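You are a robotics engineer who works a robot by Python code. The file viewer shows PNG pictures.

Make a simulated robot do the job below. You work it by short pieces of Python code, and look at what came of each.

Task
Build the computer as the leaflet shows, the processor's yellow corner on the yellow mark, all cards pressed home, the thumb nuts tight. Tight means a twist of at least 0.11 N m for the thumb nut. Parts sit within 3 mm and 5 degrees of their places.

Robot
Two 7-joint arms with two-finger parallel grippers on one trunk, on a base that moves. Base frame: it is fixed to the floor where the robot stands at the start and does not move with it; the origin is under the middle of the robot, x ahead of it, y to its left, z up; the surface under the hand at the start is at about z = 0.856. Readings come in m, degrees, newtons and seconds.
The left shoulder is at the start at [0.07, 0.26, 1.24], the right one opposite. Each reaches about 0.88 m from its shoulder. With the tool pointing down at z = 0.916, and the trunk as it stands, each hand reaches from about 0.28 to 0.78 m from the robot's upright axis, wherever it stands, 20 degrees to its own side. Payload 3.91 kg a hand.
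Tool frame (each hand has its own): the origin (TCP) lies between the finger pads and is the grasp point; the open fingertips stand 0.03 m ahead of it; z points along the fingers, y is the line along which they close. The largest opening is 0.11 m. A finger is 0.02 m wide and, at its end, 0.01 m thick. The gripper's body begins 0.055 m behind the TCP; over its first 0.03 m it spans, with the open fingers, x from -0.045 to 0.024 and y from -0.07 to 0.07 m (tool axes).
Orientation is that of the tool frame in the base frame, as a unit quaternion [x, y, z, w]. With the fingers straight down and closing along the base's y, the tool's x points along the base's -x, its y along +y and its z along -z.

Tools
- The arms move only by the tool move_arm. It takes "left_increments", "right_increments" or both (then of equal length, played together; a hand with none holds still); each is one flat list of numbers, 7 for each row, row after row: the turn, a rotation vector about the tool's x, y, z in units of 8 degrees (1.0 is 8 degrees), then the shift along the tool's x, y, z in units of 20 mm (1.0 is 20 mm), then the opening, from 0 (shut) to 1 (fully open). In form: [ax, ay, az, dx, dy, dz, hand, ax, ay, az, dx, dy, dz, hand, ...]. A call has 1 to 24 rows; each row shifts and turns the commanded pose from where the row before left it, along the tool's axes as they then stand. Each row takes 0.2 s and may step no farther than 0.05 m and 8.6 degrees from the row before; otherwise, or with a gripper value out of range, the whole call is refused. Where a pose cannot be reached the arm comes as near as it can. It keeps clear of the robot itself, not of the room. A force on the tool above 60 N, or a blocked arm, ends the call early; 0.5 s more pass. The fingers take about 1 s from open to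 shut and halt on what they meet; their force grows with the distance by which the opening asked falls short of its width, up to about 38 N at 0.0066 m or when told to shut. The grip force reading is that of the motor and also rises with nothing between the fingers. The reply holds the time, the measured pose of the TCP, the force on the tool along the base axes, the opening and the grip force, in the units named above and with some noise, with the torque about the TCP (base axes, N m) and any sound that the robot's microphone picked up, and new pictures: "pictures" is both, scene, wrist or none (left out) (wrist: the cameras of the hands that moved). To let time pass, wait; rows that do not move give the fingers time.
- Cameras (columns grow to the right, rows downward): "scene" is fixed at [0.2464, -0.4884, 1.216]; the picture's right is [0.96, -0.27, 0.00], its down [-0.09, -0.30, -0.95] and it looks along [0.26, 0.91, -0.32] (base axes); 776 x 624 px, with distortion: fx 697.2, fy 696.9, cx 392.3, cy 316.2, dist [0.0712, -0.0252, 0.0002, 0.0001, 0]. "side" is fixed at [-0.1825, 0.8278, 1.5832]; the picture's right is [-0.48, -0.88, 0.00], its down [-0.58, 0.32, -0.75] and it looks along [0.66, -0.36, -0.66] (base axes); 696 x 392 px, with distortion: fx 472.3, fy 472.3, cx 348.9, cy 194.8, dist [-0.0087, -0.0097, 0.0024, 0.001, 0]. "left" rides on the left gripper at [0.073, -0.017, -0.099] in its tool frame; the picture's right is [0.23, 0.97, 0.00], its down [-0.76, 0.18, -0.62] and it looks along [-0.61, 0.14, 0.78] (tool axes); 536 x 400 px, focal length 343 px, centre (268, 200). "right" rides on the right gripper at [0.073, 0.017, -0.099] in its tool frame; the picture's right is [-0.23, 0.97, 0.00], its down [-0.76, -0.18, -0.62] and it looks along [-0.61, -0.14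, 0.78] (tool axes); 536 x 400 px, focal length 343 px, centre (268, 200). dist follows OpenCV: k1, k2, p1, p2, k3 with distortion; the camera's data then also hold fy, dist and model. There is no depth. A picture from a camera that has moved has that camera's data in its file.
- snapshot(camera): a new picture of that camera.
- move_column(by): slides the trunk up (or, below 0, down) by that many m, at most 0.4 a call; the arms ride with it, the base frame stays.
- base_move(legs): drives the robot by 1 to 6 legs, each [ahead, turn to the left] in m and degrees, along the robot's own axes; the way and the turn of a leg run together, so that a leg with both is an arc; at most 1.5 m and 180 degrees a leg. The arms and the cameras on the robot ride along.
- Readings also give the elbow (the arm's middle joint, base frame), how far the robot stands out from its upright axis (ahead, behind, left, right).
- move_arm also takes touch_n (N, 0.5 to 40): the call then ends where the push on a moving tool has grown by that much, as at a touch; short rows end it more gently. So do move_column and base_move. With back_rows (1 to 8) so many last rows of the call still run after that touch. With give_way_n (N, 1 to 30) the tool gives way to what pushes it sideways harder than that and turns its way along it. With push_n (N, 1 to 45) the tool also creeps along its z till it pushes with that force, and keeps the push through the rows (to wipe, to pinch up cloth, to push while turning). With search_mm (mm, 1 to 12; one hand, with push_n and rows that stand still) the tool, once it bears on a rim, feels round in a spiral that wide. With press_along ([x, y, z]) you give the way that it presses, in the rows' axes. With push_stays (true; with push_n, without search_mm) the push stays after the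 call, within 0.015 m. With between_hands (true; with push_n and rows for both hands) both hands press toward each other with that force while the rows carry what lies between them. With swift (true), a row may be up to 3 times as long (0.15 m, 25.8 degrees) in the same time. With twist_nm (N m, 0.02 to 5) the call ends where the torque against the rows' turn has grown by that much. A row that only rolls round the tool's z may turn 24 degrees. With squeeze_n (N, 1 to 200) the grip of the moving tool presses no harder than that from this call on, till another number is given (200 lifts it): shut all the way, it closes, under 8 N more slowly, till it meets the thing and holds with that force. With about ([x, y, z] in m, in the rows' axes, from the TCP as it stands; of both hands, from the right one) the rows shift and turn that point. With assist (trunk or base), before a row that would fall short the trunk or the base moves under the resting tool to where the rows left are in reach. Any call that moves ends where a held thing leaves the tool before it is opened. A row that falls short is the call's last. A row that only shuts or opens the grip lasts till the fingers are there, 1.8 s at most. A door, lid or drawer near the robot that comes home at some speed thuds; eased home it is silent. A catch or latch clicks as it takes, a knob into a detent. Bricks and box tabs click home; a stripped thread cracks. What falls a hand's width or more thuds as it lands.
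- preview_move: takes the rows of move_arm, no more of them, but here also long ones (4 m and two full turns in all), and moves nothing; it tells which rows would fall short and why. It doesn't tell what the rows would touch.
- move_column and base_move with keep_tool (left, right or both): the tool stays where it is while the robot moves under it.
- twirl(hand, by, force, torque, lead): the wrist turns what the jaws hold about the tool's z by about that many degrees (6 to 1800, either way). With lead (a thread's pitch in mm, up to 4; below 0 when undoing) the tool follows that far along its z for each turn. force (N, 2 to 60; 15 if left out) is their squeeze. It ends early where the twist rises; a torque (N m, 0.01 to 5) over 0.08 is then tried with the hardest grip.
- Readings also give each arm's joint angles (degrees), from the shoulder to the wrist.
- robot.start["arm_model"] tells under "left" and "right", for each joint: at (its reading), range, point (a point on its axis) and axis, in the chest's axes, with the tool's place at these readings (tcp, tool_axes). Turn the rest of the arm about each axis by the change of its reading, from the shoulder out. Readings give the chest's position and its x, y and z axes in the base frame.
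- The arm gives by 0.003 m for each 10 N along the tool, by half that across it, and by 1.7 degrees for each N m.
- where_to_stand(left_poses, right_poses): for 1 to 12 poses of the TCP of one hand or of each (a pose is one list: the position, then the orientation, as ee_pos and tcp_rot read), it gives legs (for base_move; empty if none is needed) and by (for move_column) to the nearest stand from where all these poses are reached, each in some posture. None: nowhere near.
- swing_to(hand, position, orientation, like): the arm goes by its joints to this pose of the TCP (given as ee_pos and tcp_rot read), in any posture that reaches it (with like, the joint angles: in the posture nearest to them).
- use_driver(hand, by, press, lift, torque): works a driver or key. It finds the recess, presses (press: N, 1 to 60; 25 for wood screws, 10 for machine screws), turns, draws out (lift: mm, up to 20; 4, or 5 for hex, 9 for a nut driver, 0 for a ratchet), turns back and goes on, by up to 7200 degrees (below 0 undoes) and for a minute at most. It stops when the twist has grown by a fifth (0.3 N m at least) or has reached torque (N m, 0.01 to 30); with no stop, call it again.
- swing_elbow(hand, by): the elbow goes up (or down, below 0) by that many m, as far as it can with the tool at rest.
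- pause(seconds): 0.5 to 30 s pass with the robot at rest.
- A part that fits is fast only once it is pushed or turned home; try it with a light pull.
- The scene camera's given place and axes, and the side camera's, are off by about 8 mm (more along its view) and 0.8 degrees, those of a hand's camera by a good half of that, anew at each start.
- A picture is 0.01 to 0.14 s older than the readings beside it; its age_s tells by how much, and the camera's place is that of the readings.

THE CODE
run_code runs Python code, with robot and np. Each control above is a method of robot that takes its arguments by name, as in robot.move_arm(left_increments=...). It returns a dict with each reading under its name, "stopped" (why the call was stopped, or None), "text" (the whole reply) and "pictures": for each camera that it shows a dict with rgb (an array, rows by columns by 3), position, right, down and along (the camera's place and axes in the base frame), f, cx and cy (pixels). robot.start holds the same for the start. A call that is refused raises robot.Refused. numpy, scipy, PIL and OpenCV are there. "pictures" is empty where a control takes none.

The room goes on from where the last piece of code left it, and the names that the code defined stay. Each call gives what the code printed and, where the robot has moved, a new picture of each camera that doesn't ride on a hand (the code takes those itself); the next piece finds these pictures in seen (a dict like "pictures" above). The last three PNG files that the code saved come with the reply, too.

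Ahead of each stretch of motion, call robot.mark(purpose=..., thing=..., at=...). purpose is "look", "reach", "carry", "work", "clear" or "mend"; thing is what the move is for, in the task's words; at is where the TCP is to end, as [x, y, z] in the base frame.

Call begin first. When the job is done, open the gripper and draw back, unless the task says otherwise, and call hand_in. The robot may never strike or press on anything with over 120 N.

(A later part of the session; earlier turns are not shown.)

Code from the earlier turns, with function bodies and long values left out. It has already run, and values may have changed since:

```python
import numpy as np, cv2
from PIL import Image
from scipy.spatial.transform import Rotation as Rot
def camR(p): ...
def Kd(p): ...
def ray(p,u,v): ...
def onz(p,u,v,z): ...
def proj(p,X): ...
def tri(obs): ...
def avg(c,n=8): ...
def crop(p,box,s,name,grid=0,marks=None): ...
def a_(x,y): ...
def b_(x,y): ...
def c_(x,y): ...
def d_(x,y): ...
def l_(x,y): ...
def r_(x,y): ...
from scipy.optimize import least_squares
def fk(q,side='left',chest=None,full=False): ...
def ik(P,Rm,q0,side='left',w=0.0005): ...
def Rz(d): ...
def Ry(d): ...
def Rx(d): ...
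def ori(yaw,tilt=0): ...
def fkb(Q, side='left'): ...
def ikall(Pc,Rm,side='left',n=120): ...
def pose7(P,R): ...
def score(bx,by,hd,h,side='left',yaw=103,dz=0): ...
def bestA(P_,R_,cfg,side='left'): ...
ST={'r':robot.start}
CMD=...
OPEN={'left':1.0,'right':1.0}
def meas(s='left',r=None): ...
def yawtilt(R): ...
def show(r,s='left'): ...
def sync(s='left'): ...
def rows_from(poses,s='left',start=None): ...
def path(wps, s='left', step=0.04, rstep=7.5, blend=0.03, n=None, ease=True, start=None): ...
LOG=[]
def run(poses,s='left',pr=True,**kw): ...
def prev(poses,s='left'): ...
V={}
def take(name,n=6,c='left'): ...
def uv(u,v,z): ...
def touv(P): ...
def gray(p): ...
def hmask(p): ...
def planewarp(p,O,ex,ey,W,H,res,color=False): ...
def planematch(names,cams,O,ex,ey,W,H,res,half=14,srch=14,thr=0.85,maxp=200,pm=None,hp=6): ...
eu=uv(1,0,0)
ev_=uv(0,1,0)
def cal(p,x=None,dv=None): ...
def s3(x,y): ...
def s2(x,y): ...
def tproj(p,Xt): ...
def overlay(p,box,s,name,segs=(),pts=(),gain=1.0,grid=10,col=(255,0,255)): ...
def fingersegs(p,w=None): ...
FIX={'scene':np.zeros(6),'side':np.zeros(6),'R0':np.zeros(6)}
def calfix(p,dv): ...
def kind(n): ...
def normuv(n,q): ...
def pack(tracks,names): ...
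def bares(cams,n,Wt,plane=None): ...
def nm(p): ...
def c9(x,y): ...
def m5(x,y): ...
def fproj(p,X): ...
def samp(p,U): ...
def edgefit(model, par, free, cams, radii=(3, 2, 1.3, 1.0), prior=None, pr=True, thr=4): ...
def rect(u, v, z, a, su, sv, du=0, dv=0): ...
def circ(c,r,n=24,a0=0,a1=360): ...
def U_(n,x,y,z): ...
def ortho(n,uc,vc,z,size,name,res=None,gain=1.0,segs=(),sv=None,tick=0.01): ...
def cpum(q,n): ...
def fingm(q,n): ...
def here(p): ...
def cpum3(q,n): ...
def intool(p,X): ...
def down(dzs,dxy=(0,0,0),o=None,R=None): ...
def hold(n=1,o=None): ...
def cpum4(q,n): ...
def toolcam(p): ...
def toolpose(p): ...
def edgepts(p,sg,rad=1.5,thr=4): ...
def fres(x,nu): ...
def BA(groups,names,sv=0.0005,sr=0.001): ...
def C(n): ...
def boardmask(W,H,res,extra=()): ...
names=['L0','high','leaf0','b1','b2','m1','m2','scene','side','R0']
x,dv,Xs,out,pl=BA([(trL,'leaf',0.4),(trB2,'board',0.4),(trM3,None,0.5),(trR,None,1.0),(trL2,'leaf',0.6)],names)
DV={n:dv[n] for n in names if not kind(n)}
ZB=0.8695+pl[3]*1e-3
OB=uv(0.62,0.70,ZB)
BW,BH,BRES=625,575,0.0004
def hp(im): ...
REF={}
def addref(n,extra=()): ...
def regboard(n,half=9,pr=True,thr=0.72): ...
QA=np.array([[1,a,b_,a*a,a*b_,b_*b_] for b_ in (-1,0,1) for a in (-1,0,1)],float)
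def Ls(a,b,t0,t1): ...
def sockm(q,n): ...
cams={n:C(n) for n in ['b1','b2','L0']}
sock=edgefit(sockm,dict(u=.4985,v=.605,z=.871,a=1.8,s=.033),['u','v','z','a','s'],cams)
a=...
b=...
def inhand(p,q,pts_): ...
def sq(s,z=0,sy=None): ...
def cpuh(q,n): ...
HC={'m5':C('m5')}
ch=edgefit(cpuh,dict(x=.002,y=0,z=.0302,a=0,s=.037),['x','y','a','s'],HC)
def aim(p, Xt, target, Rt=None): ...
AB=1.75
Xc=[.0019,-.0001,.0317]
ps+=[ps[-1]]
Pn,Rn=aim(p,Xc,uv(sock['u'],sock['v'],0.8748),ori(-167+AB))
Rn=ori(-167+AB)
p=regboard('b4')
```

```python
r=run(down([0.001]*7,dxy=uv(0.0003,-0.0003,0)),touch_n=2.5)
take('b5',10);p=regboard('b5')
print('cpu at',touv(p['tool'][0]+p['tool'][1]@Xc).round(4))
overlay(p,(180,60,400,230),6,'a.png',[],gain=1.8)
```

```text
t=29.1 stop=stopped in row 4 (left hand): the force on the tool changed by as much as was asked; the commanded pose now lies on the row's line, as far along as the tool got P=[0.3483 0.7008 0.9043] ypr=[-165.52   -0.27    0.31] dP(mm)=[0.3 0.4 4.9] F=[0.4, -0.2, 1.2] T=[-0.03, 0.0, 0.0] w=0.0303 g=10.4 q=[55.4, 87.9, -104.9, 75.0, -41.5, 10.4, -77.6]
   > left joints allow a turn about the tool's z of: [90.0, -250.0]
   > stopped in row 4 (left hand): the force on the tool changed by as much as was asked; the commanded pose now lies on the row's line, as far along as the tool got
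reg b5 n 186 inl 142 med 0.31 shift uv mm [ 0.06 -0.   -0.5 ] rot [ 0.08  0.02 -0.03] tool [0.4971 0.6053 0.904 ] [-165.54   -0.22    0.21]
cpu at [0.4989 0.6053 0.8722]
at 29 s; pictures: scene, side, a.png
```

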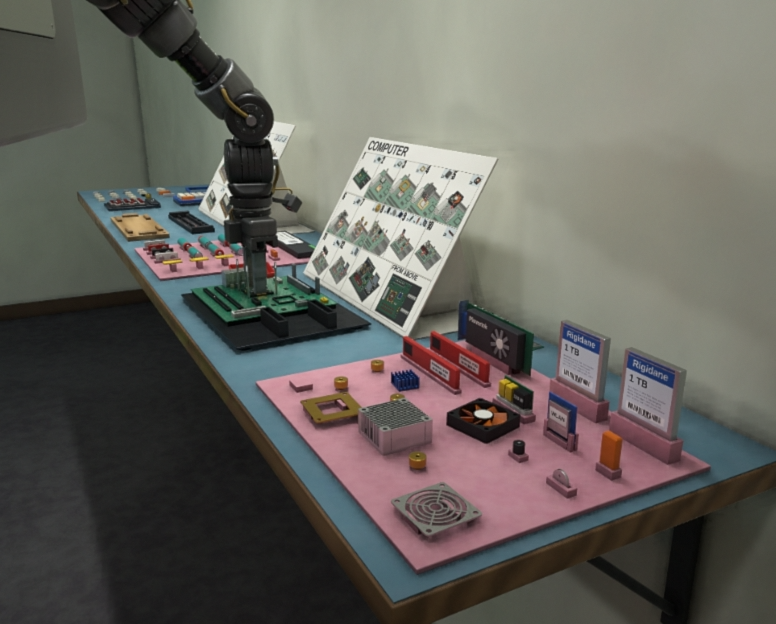

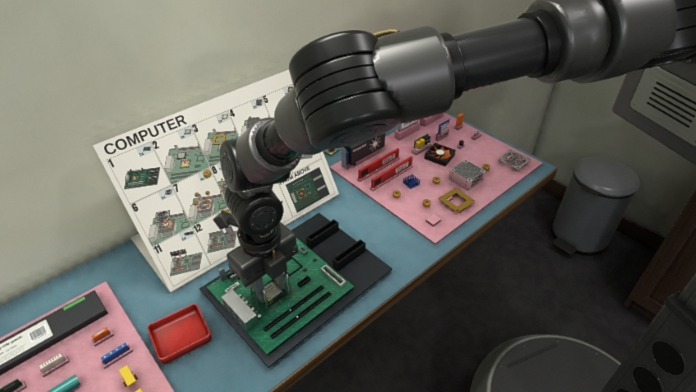

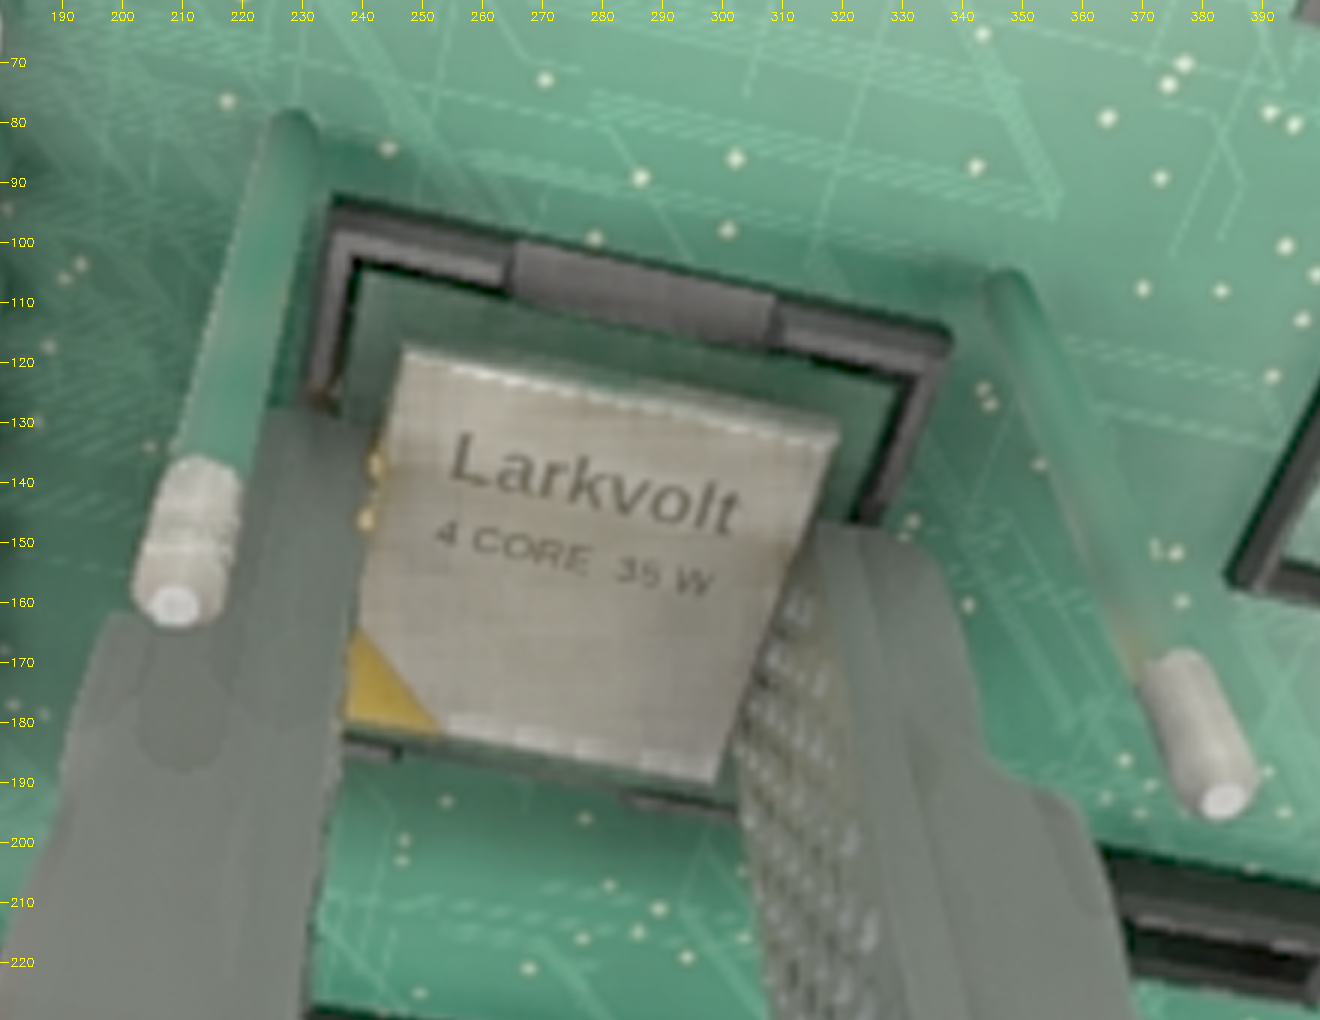

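```python
import re
def run(poses,s='left',pr=True,**kw):
    for i in range(0,len(poses),24):
        ch=poses[i:i+24]; st=CMD[s]
        r=robot.move_arm(**{s+'_increments':rows_from(ch,s)},pictures='none',**kw)
        ST['r']=r; CMD[s]=(ch[-1][0],ch[-1][1]); OPEN[s]=ch[-1][2]; LOG.append(r['text'])
        if r['stopped']:
            m=re.search(r'row (\d+)',r['stopped']); Pm,Rm=meas(s)
            if m and 'lies on the row' in r['stopped'] and 'push_n' not in kw and 'twist_nm' not in kw:
                k=min(int(m.group(1)),len(ch))-1; a=st[0] if k==0 else ch[k-1][0]; b=ch[k][0]; d=b-a
                if np.linalg.norm(d)>1e-6:
                    d=d/np.linalg.norm(d); CMD[s]=(a+d*((Pm-a)@d),ch[k][1])
                else: CMD[s]=(Pm,ch[k][1])
                OPEN[s]=ch[k][2]
            else: sync(s)
            break
        if 'push_n' in kw: CMD[s]=(meas(s)[0],CMD[s][1])
    if pr: show(r,s)
    return r
def show(r,s='left'):
    P_,R_=meas(s,r)
    print(f"t={r['time_s']} uv={touv(P_).round(4)} ypr={[round(float(a),2) for a in yawtilt(R_)]} dP={(touv(P_-CMD[s][0])*1000).round(1)} F={r[s+'_wrist_force']} T={r[s+'_torque']} w={r[s+'_gripper_width']} g={r[s+'_grasp_force']} q={r[s+'_joint angles']}")
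    std=('time_s','left_','right_','trunk','robot x','stands','chest','left joints allow','right joints allow')
    for l in r['text'].split('\n'):
        if not l.startswith(std): print('   >',l)
CMD['left']=(np.r_[uv(0.4968,0.6043,0)[:2],0.9041],ori(-167+AB))
print(touv(meas()[0]))
robot.mark(purpose="clear",thing="processor",at=uv(0.497,0.605,0.975).tolist())
r=run(down([-0.0003],o=0.04/0.11)+down([-0.0005],o=0.04/0.11))
P_,R_=CMD['left']
ps=path([(P_+[0,0,0.068],None,0.55)],step=0.03);ps+=[ps[-1]]
ps=[(a,b,0.04/0.11 if i==0 else 0.55) for i,(a,b,c) in enumerate(ps)]
r=run(ps)
take('b6',10);p=regboard('b6')
overlay(p,(180,20,400,190),6,'a.png',[],gain=1.5)
# the frame, from the pictures already taken
def frm(q,n):
    cs=rect(q['u'],q['v'],q['z'],q['a'],q['d'],q['d'])[:4]; o=rect(q['u'],q['v'],q['z'],q['a'],q['s'],q['s']); i=rect(q['u'],q['v'],q['z'],q['a'],q['si'],q['si'])
    if n=='scene': return [Ls(o[2],o[3],.1,.9),Ls(o[1],o[2],.4,.9),Ls(i[0],i[1],.1,.9),Ls(i[3],i[0],.1,.9)]
    if n=='m1': return [circ(c,q['r'],12) for c in cs[2:]]+[Ls(i[2],i[3],.1,.9)]
    return [circ(c,q['r'],12) for c in cs]+[Ls(o[0],o[1],.1,.9),Ls(o[1],o[2],.1,.9),Ls(o[3],o[4],.1,.9),Ls(i[2],i[3],.1,.7)]
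cams={n:C(n) for n in ['m2','m1','scene']}
fr=edgefit(frm,dict(u=.4345,v=.143,z=.8645,a=-3.5,d=.05,s=.06,si=.032,r=.0021),['u','v','z','a','d','s','si','r'],cams)
overlay(cams['m2'],(205,175,325,270),8,'b.png',frm(fr,'m2'))
```

```text
[0.49701879 0.60448809 0.9043    ]
t=29.9 uv=[0.4981 0.605  0.9049] ypr=[-165.52, -0.27, 0.31] dP=[1.3 0.7 0.3] F=[0.4, 0.1, 0.0] T=[-0.03, 0.0, 0.0] w=0.0402 g=0.1 q=[55.5, 88.0, -104.7, 75.0, -41.7, 10.4, -77.7]
t=31.2 uv=[0.4982 0.6047 0.9731] ypr=[-165.52, 0.03, -0.23] dP=[1.4 0.4 0.5] F=[0.6, -0.3, 0.8] T=[0.02, 0.02, -0.01] w=0.0601 g=0.1 q=[60.8, 95.2, -96.0, 82.4, -55.4, 6.7, -80.3]
reg b6 n 208 inl 181 med 0.17 shift uv mm [-0.65 -0.49 -0.27] rot [ 0.03  0.01 -0.03] tool [0.497  0.6044 0.9726] [-1.6553e+02  9.0000e-02 -2.2000e-01]
{'u': 0.4345, 'v': 0.1426, 'z': 0.8642, 'a': -3.61, 'd': 0.05, 's': 0.0597, 'si': 0.0328, 'r': 0.0023} n 210 med 0.1
at 31 s; pictures: scene, side, a.png, b.png
```

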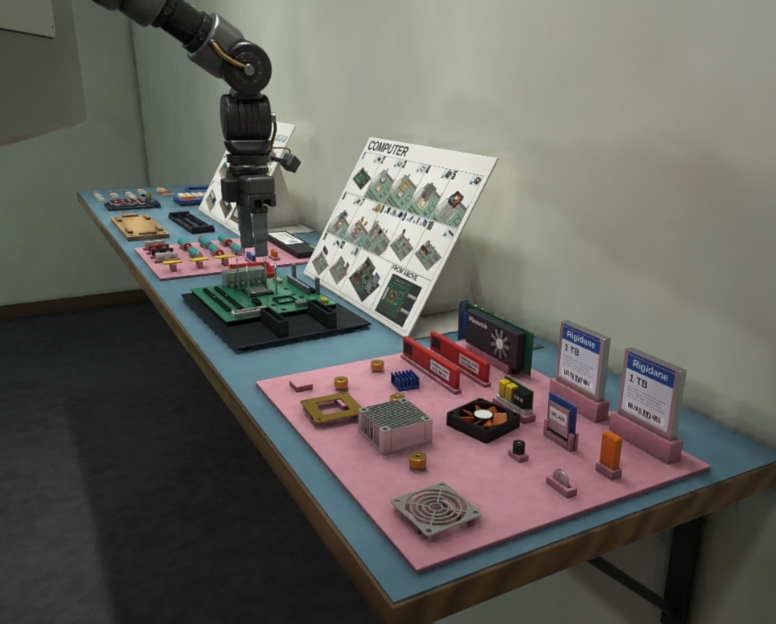

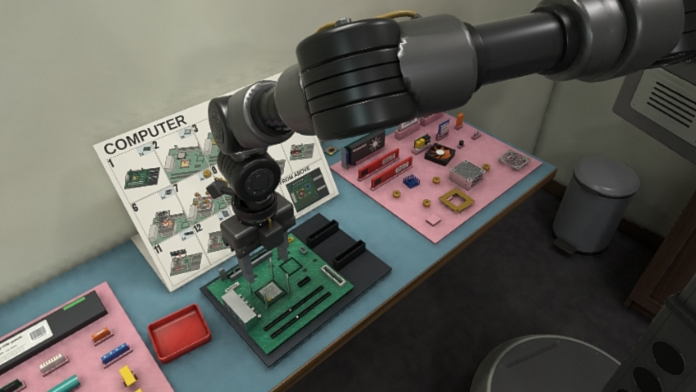

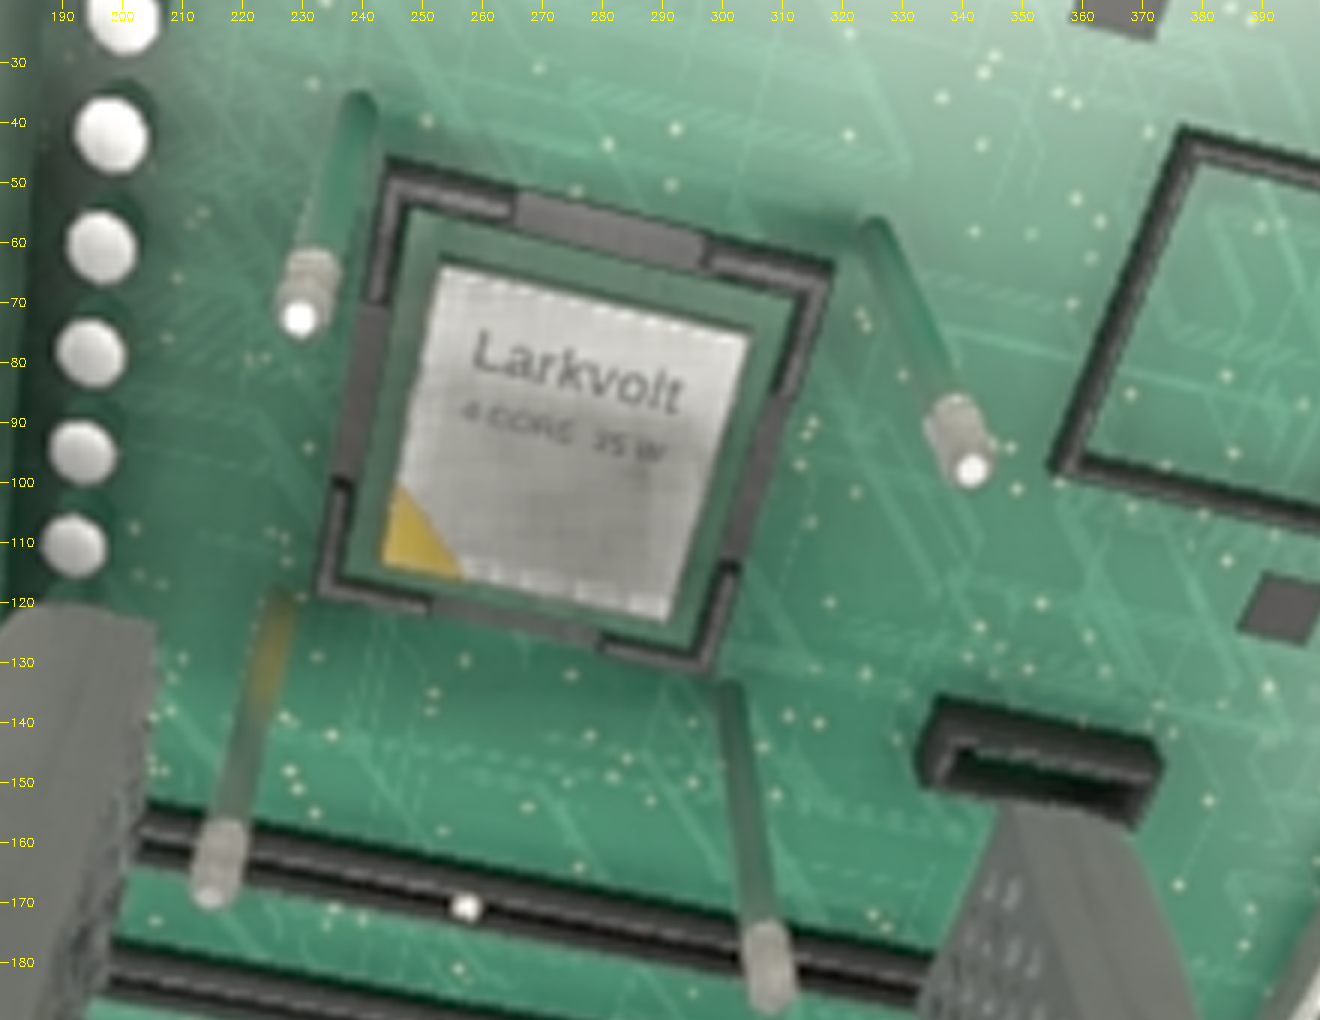

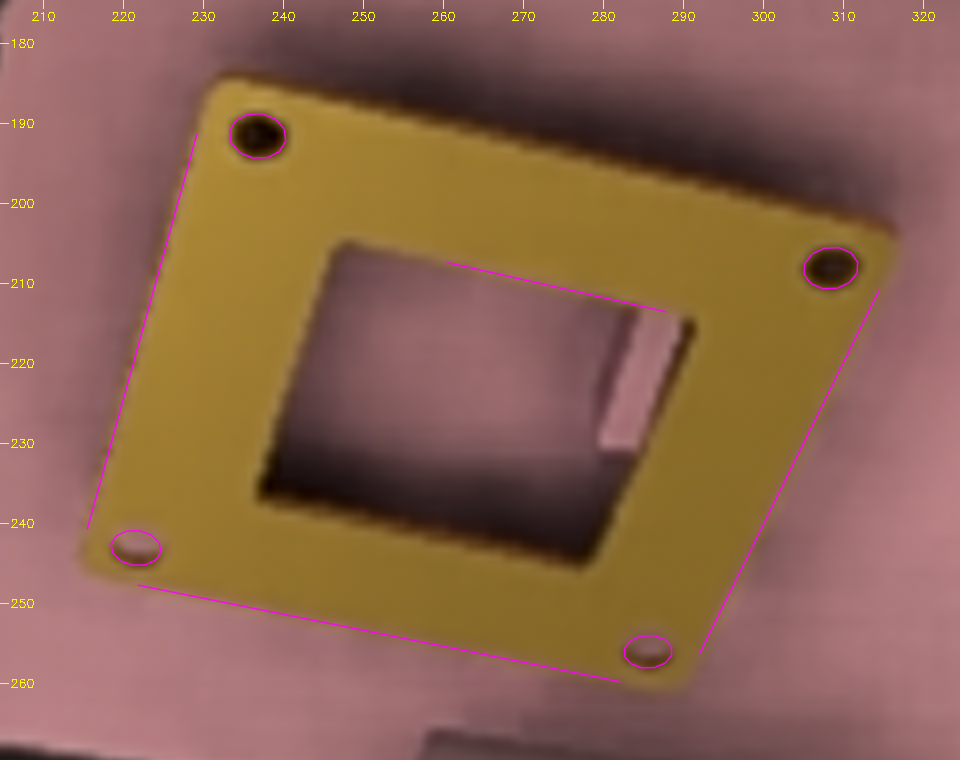

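```python
def go(wps,still=1,**kw):
    pk={k:kw.pop(k) for k in ['step','blend','rstep'] if k in kw}; pk.setdefault('step',0.045); pk.setdefault('blend',0.06)
    ps=path(wps,**pk)
    # reach the last opening in steps of at least 3.5 mm, before the path ends
    o=OPEN['left']; of=ps[-1][2]; out=[]
    for i,(a,b,c) in enumerate(ps):
        if i>=len(ps)-3 or abs(c-of)<0.035: c=of
        if abs(c-o)>=0.035 or c==of: o=c
        out.append((a,b,o))
    out+=[out[-1]]*still
    return run(out,**kw)
robot.mark(purpose="reach",thing="yellow frame",at=uv(0.4345,0.1426,0.8907).tolist())
Rg=ori(-77+fr['a'])
r=go([(uv(0.47,0.36,0.97),ori(-105),0.66),(uv(0.4345,0.1426,0.945),Rg,0.66),(uv(0.4345,0.1426,0.915),Rg,0.66)],squeeze_n=200)
p=take('f1',10);here(p);p=C('f1')
def frm2(q,n):
    cs=rect(q['u'],q['v'],q['z'],q['a'],q['d'],q['d'])[:4]; o=rect(q['u'],q['v'],q['z'],q['a'],q['s'],q['s']); i=rect(q['u'],q['v'],q['z'],q['a'],q['si'],q['si'])
    return [circ(c,q['r'],12) for c in cs]+[Ls(o[0],o[1],.1,.9),Ls(i[2],i[3],.1,.7)]
q=edgefit(frm2,fr,['u','v','z','a','r'],{'f1':p})
print(intool(p,uv(q['u'],q['v'],q['z'])))
overlay(p,(100,30,460,300),4,'a.png',frm2(q,'f1'))
```

```text
t=34.8 uv=[0.4338 0.1412 0.9164] ypr=[-80.67, 0.1, -0.24] dP=[-0.7 -1.4  1.4] F=[0.3, -0.3, 0.2] T=[0.01, 0.0, 0.0] w=0.0724 g=0.1 q=[71.0, 42.9, -110.5, 125.3, -69.6, -30.2, 94.7]
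tool uv [0.4337 0.1414 0.9167] [-80.71   0.14  -0.13] err vs cmd (uv mm) [-0.8 -1.2  1.7]
{'u': 0.4343, 'v': 0.1417, 'z': 0.8652, 'a': -3.58, 'r': 0.0025} n 113 med 0.12
[ 0.21  0.68 51.51]
at 35 s; pictures: scene, side, a.png
```

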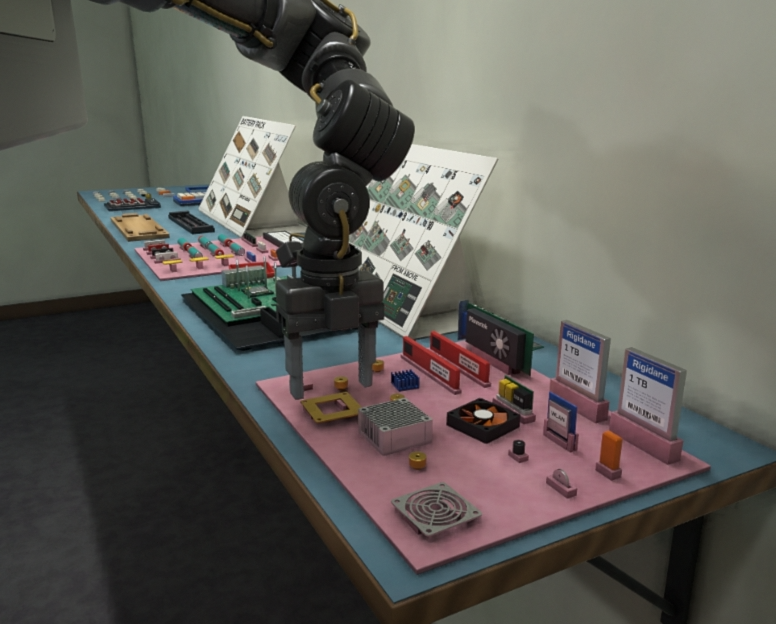

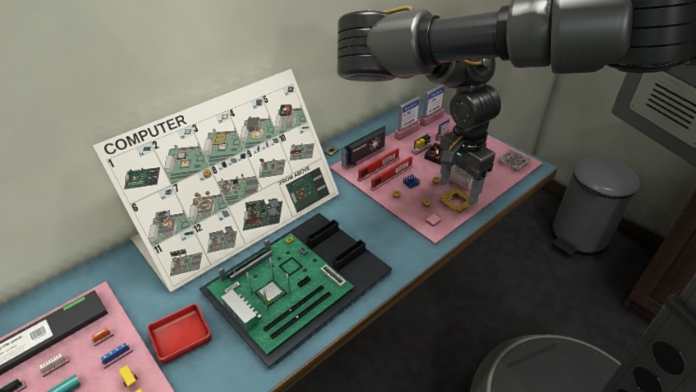

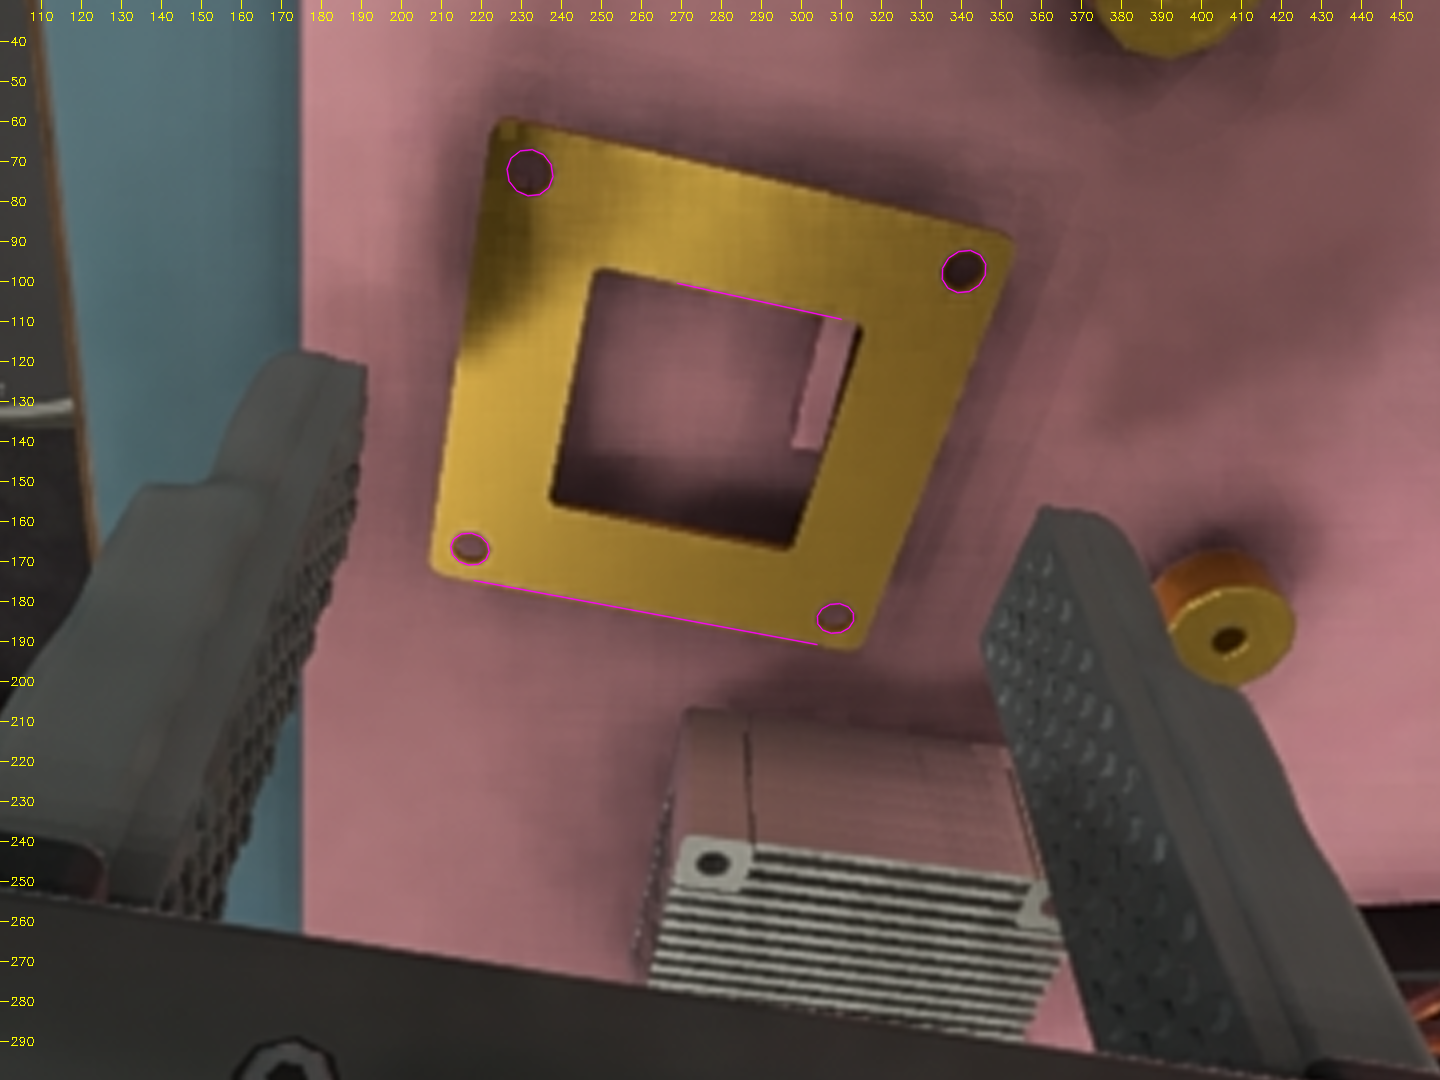

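```python
P_,R_=CMD['left']
r=go([(P_+uv(0.0006,0.0003,-0.0253),None,None)],still=0,step=0.015)
r=run(hold(1,0.0),squeeze_n=20)
robot.mark(purpose="carry",thing="yellow frame",at=uv(0.499,0.605,0.902).tolist())
r=run(down([-0.004,-0.012,-0.016,-0.01,0]))
p=take('f2',10);here(p);p=C('f2')
def holeh(q,n):
    p=HC[n]; P_,R_=p['tool']; Rm=R_@Rot.from_euler('xyz',[q['ax'],q['ay'],q['a']],degrees=True).as_matrix(); c=P_+R_@[q['x'],q['y'],q['z']]
    t=np.linspace(0,2*np.pi,13); cr=np.c_[np.cos(t),np.sin(t),0*t]*q['r']
    sg=[(cr+h)@Rm.T+c for h in sq(.05)[q.get('holes',[0,1,2,3])]]
    o=sq(q['s'])@Rm.T+c
    return sg+([Ls(o[3],o[4],.15,.8)] if q.get('far',1) else [])
HC={'f2':p}
fh=edgefit(holeh,dict(x=0,y=0,z=.0262,a=0,ax=0,ay=0,r=.0025,s=.0597),['x','y','z','a','r'],HC)
fh2=edgefit(holeh,fh,['x','y','z','a','r','ax','ay'],HC)
overlay(p,(160,60,400,260),6,'a.png',holeh(fh,'f2'))
```

```text
t=35.8 uv=[0.4363 0.1425 0.8897] ypr=[-80.76, 0.1, -0.24] dP=[ 1.2 -0.4  0. ] F=[0.1, 0.5, -0.4] T=[0.0, 0.02, 0.01] w=0.0724 g=0.0 q=[67.4, 42.9, -110.4, 120.9, -66.3, -32.0, 89.4]
t=36.8 uv=[0.4364 0.1425 0.8896] ypr=[-80.76, 0.1, -0.24] dP=[ 1.3 -0.4 -0.1] F=[-0.8, -0.1, -0.3] T=[0.01, 0.03, 0.03] w=0.059 g=17.6 q=[67.4, 43.0, -110.4, 120.8, -66.2, -31.9, 89.2]
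t=38.1 uv=[0.4355 0.1435 0.9307] ypr=[-80.76, 0.1, -0.24] dP=[ 0.4  0.6 -1. ] F=[0.0, 0.0, -0.6] T=[-0.01, 0.01, 0.01] w=0.059 g=18.1 q=[72.8, 43.6, -110.4, 127.0, -70.8, -28.9, 96.0]
tool uv [0.4364 0.1436 0.931 ] [-80.78   0.1   -0.17] err vs cmd (uv mm) [ 1.3  0.7 -0.7]
{'x': -0.0006, 'y': 0.0001, 'z': 0.0257, 'a': 0.17, 'r': 0.0026} n 90 med 0.19
{'x': -0.0007, 'y': 0.0001, 'z': 0.0262, 'a': 0.08, 'r': 0.0025, 'ax': -0.12, 'ay': -0.78} n 92 med 0.2
at 38 s; pictures: scene, side, a.png
```

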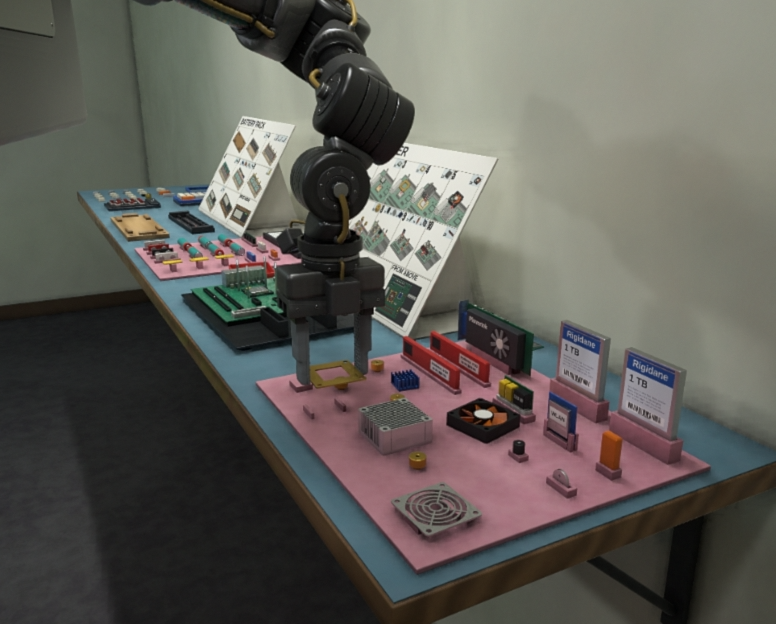

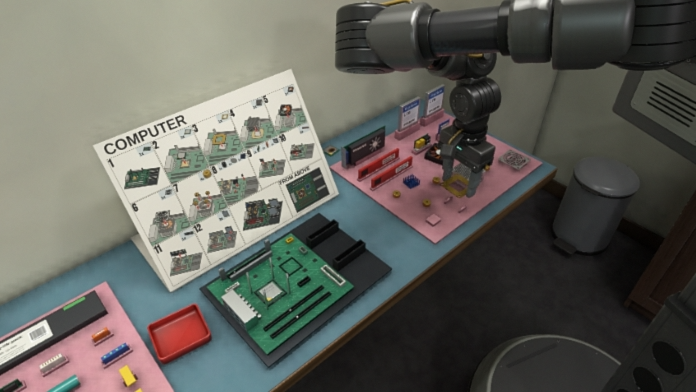

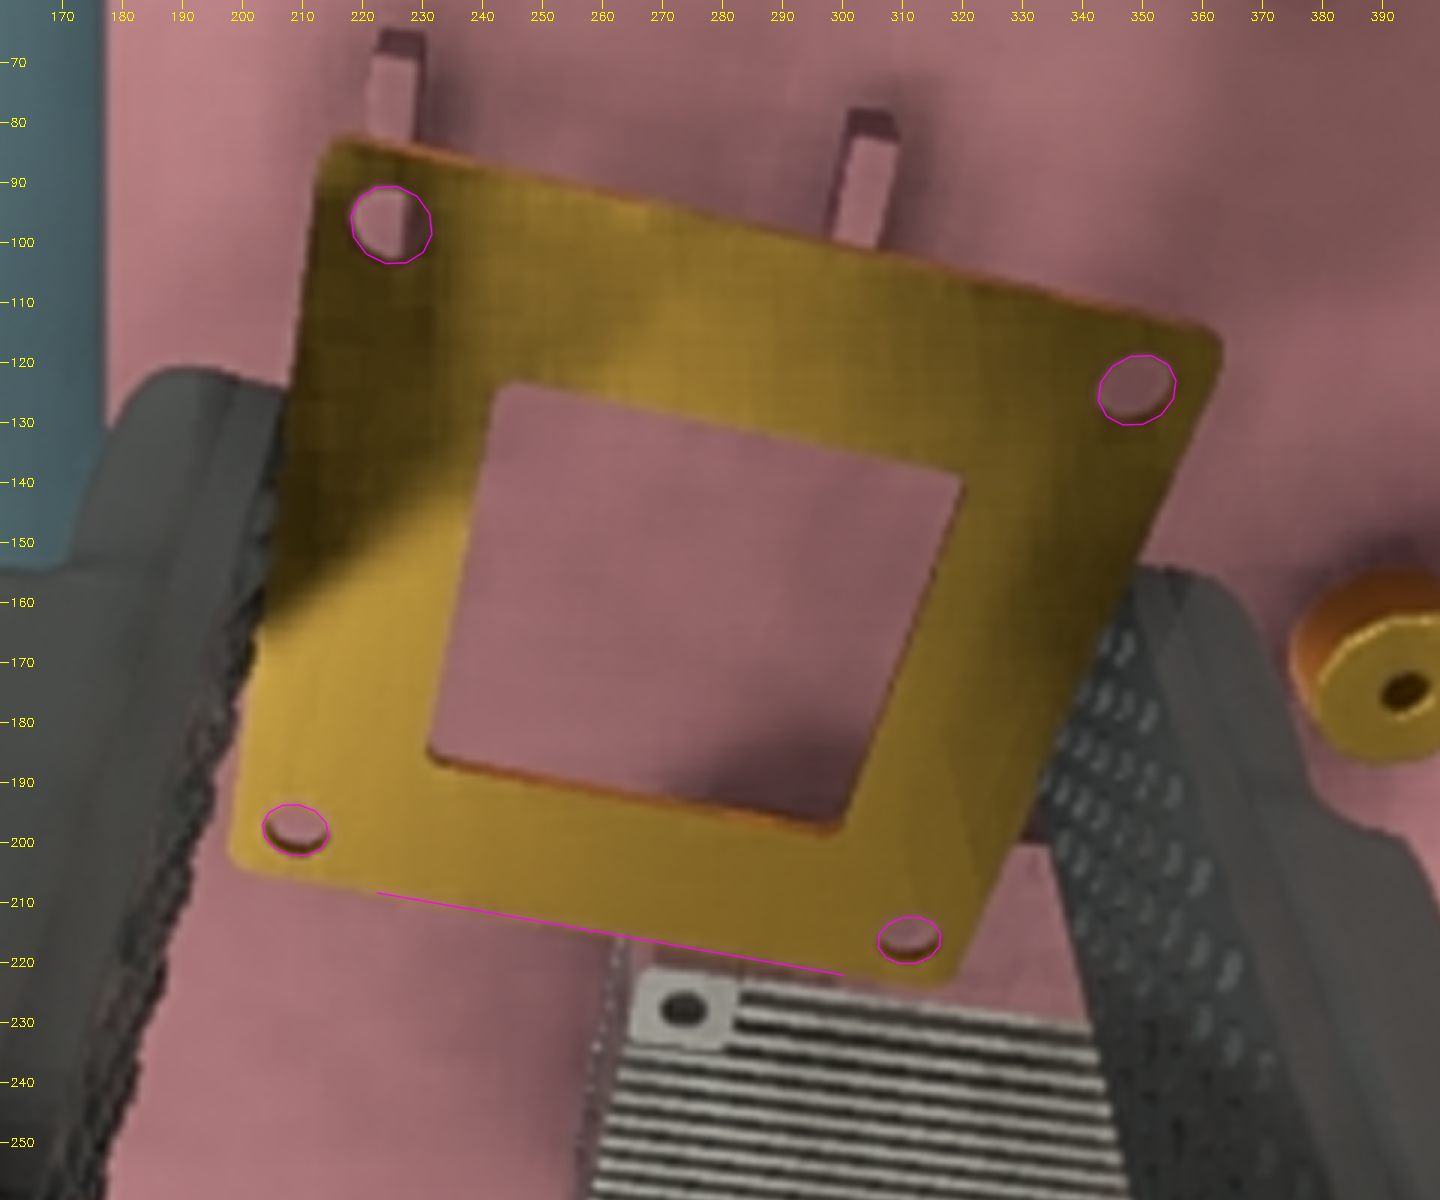

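```python
def postm(q,n):
    cs=rect(q['u'],q['v'],q['z'],q['a'],q['d'],q['d'])[:4]
    idx={'b1':[0,1,2,3],'b6':[1,2,3]}.get(n,[1,2])
    return [circ(cs[i],q['r'],10) for i in idx]
cams={n:C(n) for n in ['b1','b2','b3','b4','b5','b6']}
post=edgefit(postm,dict(u=.4989,v=.6047,z=.9255,a=1.8,d=.05,r=.0011),['u','v','z','a','d','r'],cams,radii=(2.5,2,1.5,1.2))
ims=[]
for n in ['b1','b4','b6']:
    for i in ([0,2] if n=='b1' else [1,2]):
        c=fproj(cams[n],rect(post['u'],post['v'],post['z'],post['a'],post['d'],post['d'])[i])[0].astype(int)
        ims.append(overlay(cams[n],(c[0]-14,c[1]-22,c[0]+14,c[1]+10),8,'a.png',postm(post,n),grid=0))
Image.fromarray(np.hstack(ims)).save('a.png')
Xf=np.array([-.0006,.0001,.0271]); Rt=ori(-77+AB+0.15)
Pt=uv(post['u'],post['v'],post['z']+0.006)-Rt@Xf
r=go([(uv(0.47,0.33,0.972),Rt,None),(np.r_[Pt[:2],0.975]-uv(0,0.015,0),Rt,None),(Pt,Rt,None)],blend=0.03)
take('f3',10);p=regboard('f3');HC={'f3':p}
fh3=edgefit(holeh,fh,['x','y','a','r'],HC)
print('frame at',touv(p['tool'][0]+p['tool'][1]@Xf).round(4))
overlay(p,(160,40,400,260),6,'b.png',postm(post,'b1'))
```

```text
{'u': 0.499, 'v': 0.6049, 'z': 0.9262, 'a': 1.73, 'd': 0.0499, 'r': 0.0011} n 156 med 0.09
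t=41.1 uv=[0.4993 0.6061 0.9604] ypr=[-75.21, 0.32, 0.04] dP=[0.5 0.6 1.1] F=[0.1, -0.8, 0.6] T=[0.01, 0.01, 0.01] w=0.059 g=18.1 q=[67.9, 94.2, -103.5, 80.5, -55.0, 6.7, 9.3]
reg f3 n 111 inl 102 med 0.19 shift uv mm [-0.42  0.7   0.14] rot [ 0.01  0.01 -0.06] tool [0.4995 0.607  0.9608] [-75.17   0.35   0.13]
{'x': -0.0006, 'y': 0.0001, 'a': 0.21, 'r': 0.0025} n 89 med 0.17
frame at [0.4997 0.6066 0.9337]
at 41 s; pictures: scene, side, a.png, b.png
```

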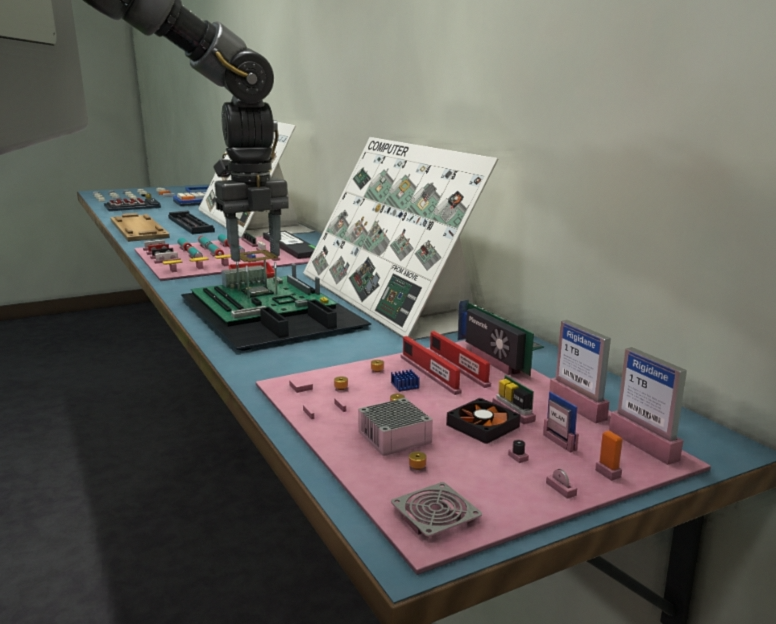

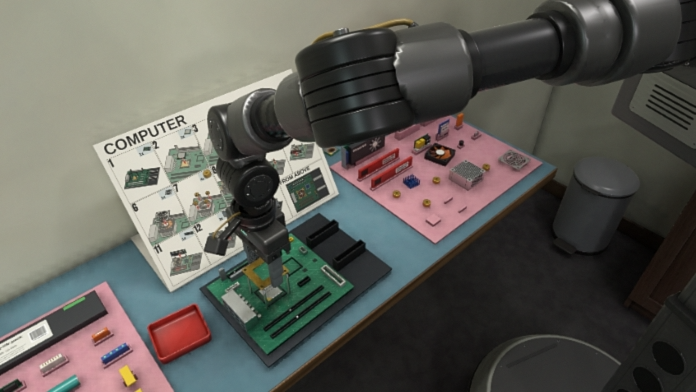

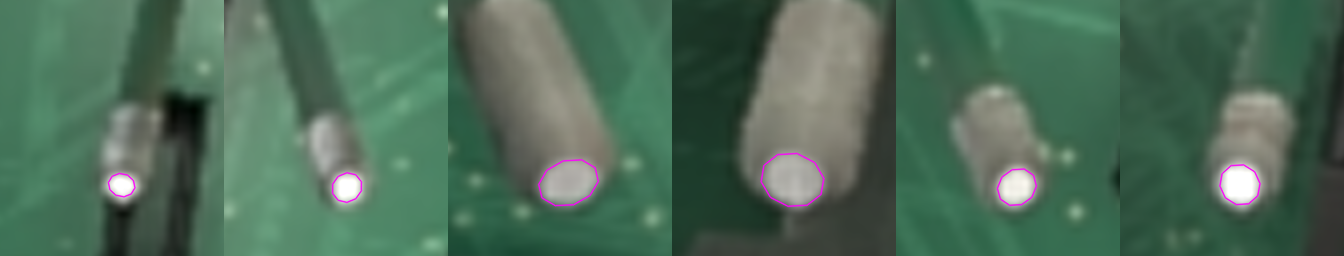

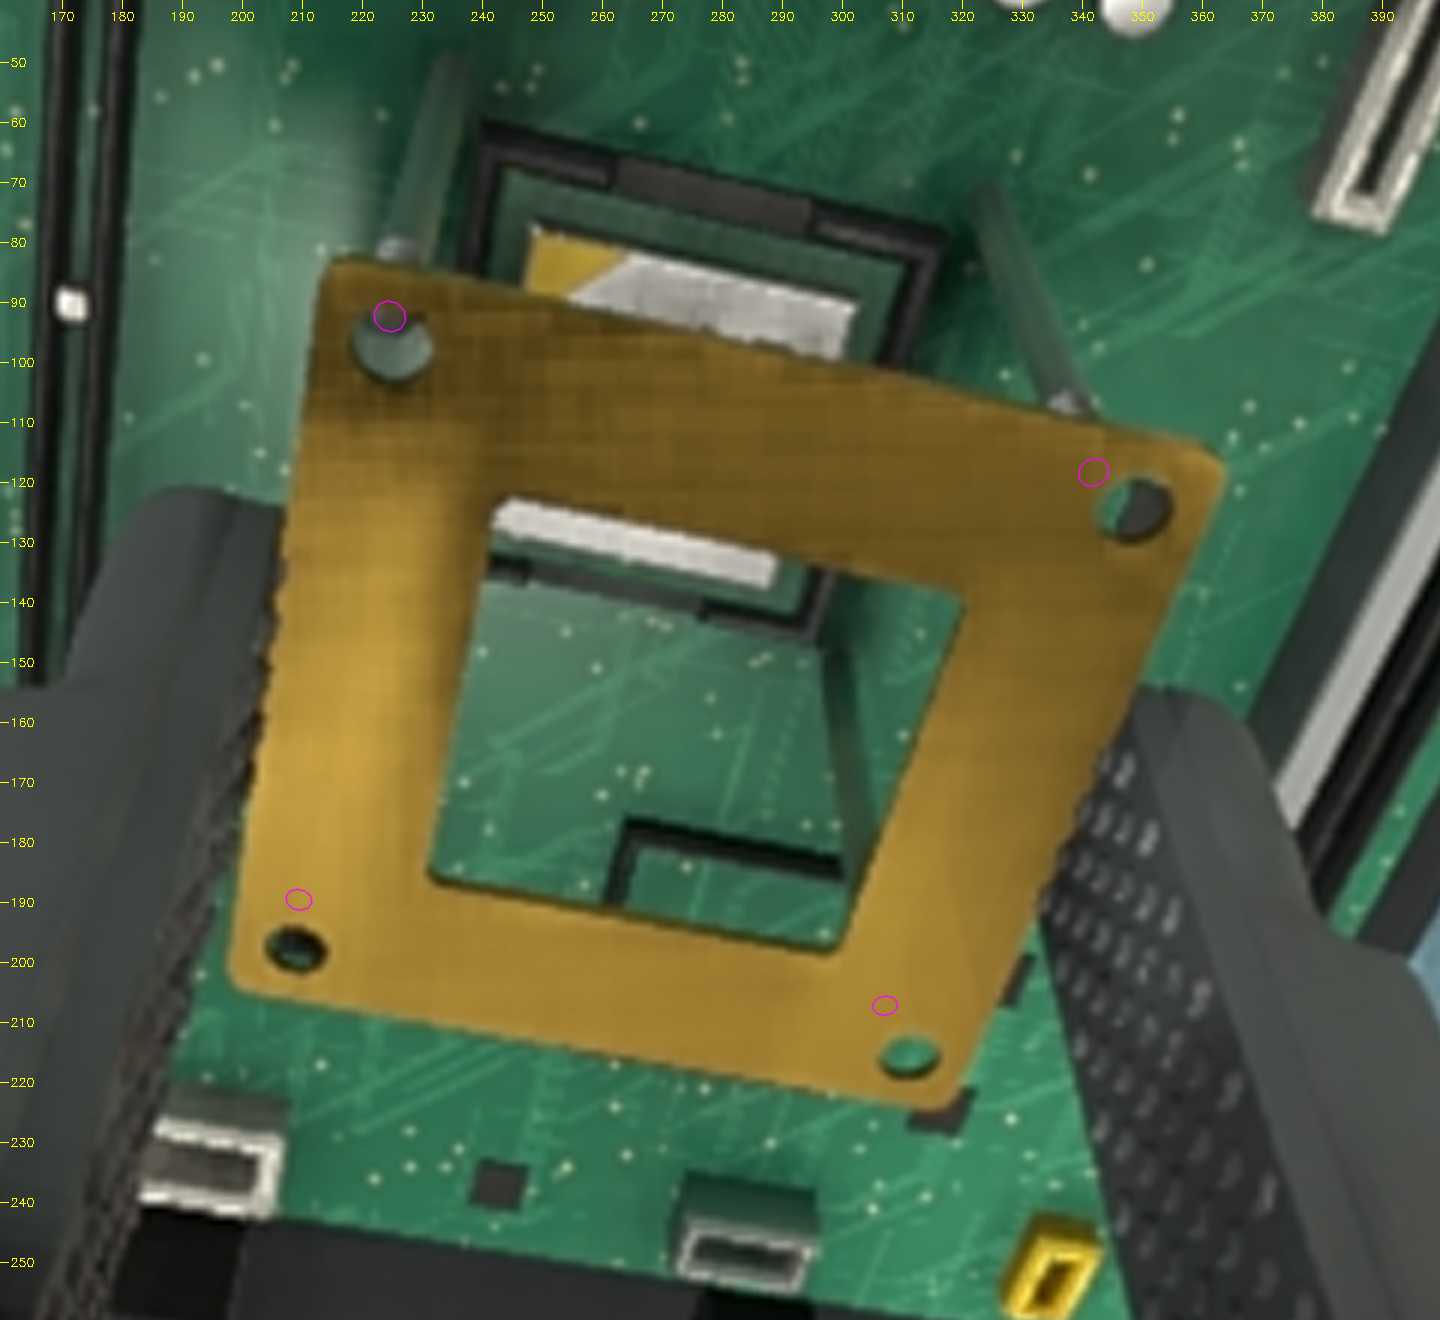

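```python
def partat(p,X): return touv(p['tool'][0]+p['tool'][1]@np.array(X))
def nudge(p,X,target,n=2):
    d=np.array(target)-partat(p,X); print('nudge mm',(d*1e3).round(2)); P_,R_=CMD['left']; o=OPEN['left']
    D_=uv(*d); ps=[(P_+D_*[1,1,0.6],R_,o),(P_+D_,R_,o),(P_+D_,R_,o)]
    return run(ps)
r=nudge(p,Xf,[post['u'],post['v'],post['z']+0.001])
take('f4',10);p=regboard('f4')
print('frame at',partat(p,Xf).round(4))
overlay(p,(160,40,400,260),6,'b.png',postm(post,'b1'),gain=1.4)
```

```text
nudge mm [-0.72 -1.68 -6.43]
t=42.1 uv=[0.4992 0.6055 0.9548] ypr=[-75.14, -0.07, -0.09] dP=[1.1 1.7 1.9] F=[0.3, 0.6, 0.4] T=[0.01, -0.01, 0.03] w=0.059 g=17.6 q=[67.2, 93.5, -104.3, 80.0, -53.6, 7.5, 9.7]
reg f4 n 123 inl 110 med 0.21 shift uv mm [ 0.63  0.78 -1.66] rot [ 0.19  0.02 -0.09] tool [0.4994 0.6055 0.9534] [-7.517e+01  7.000e-02 -9.000e-02]
frame at [0.4995 0.605  0.9263]
at 42 s; pictures: scene, side, b.png
```

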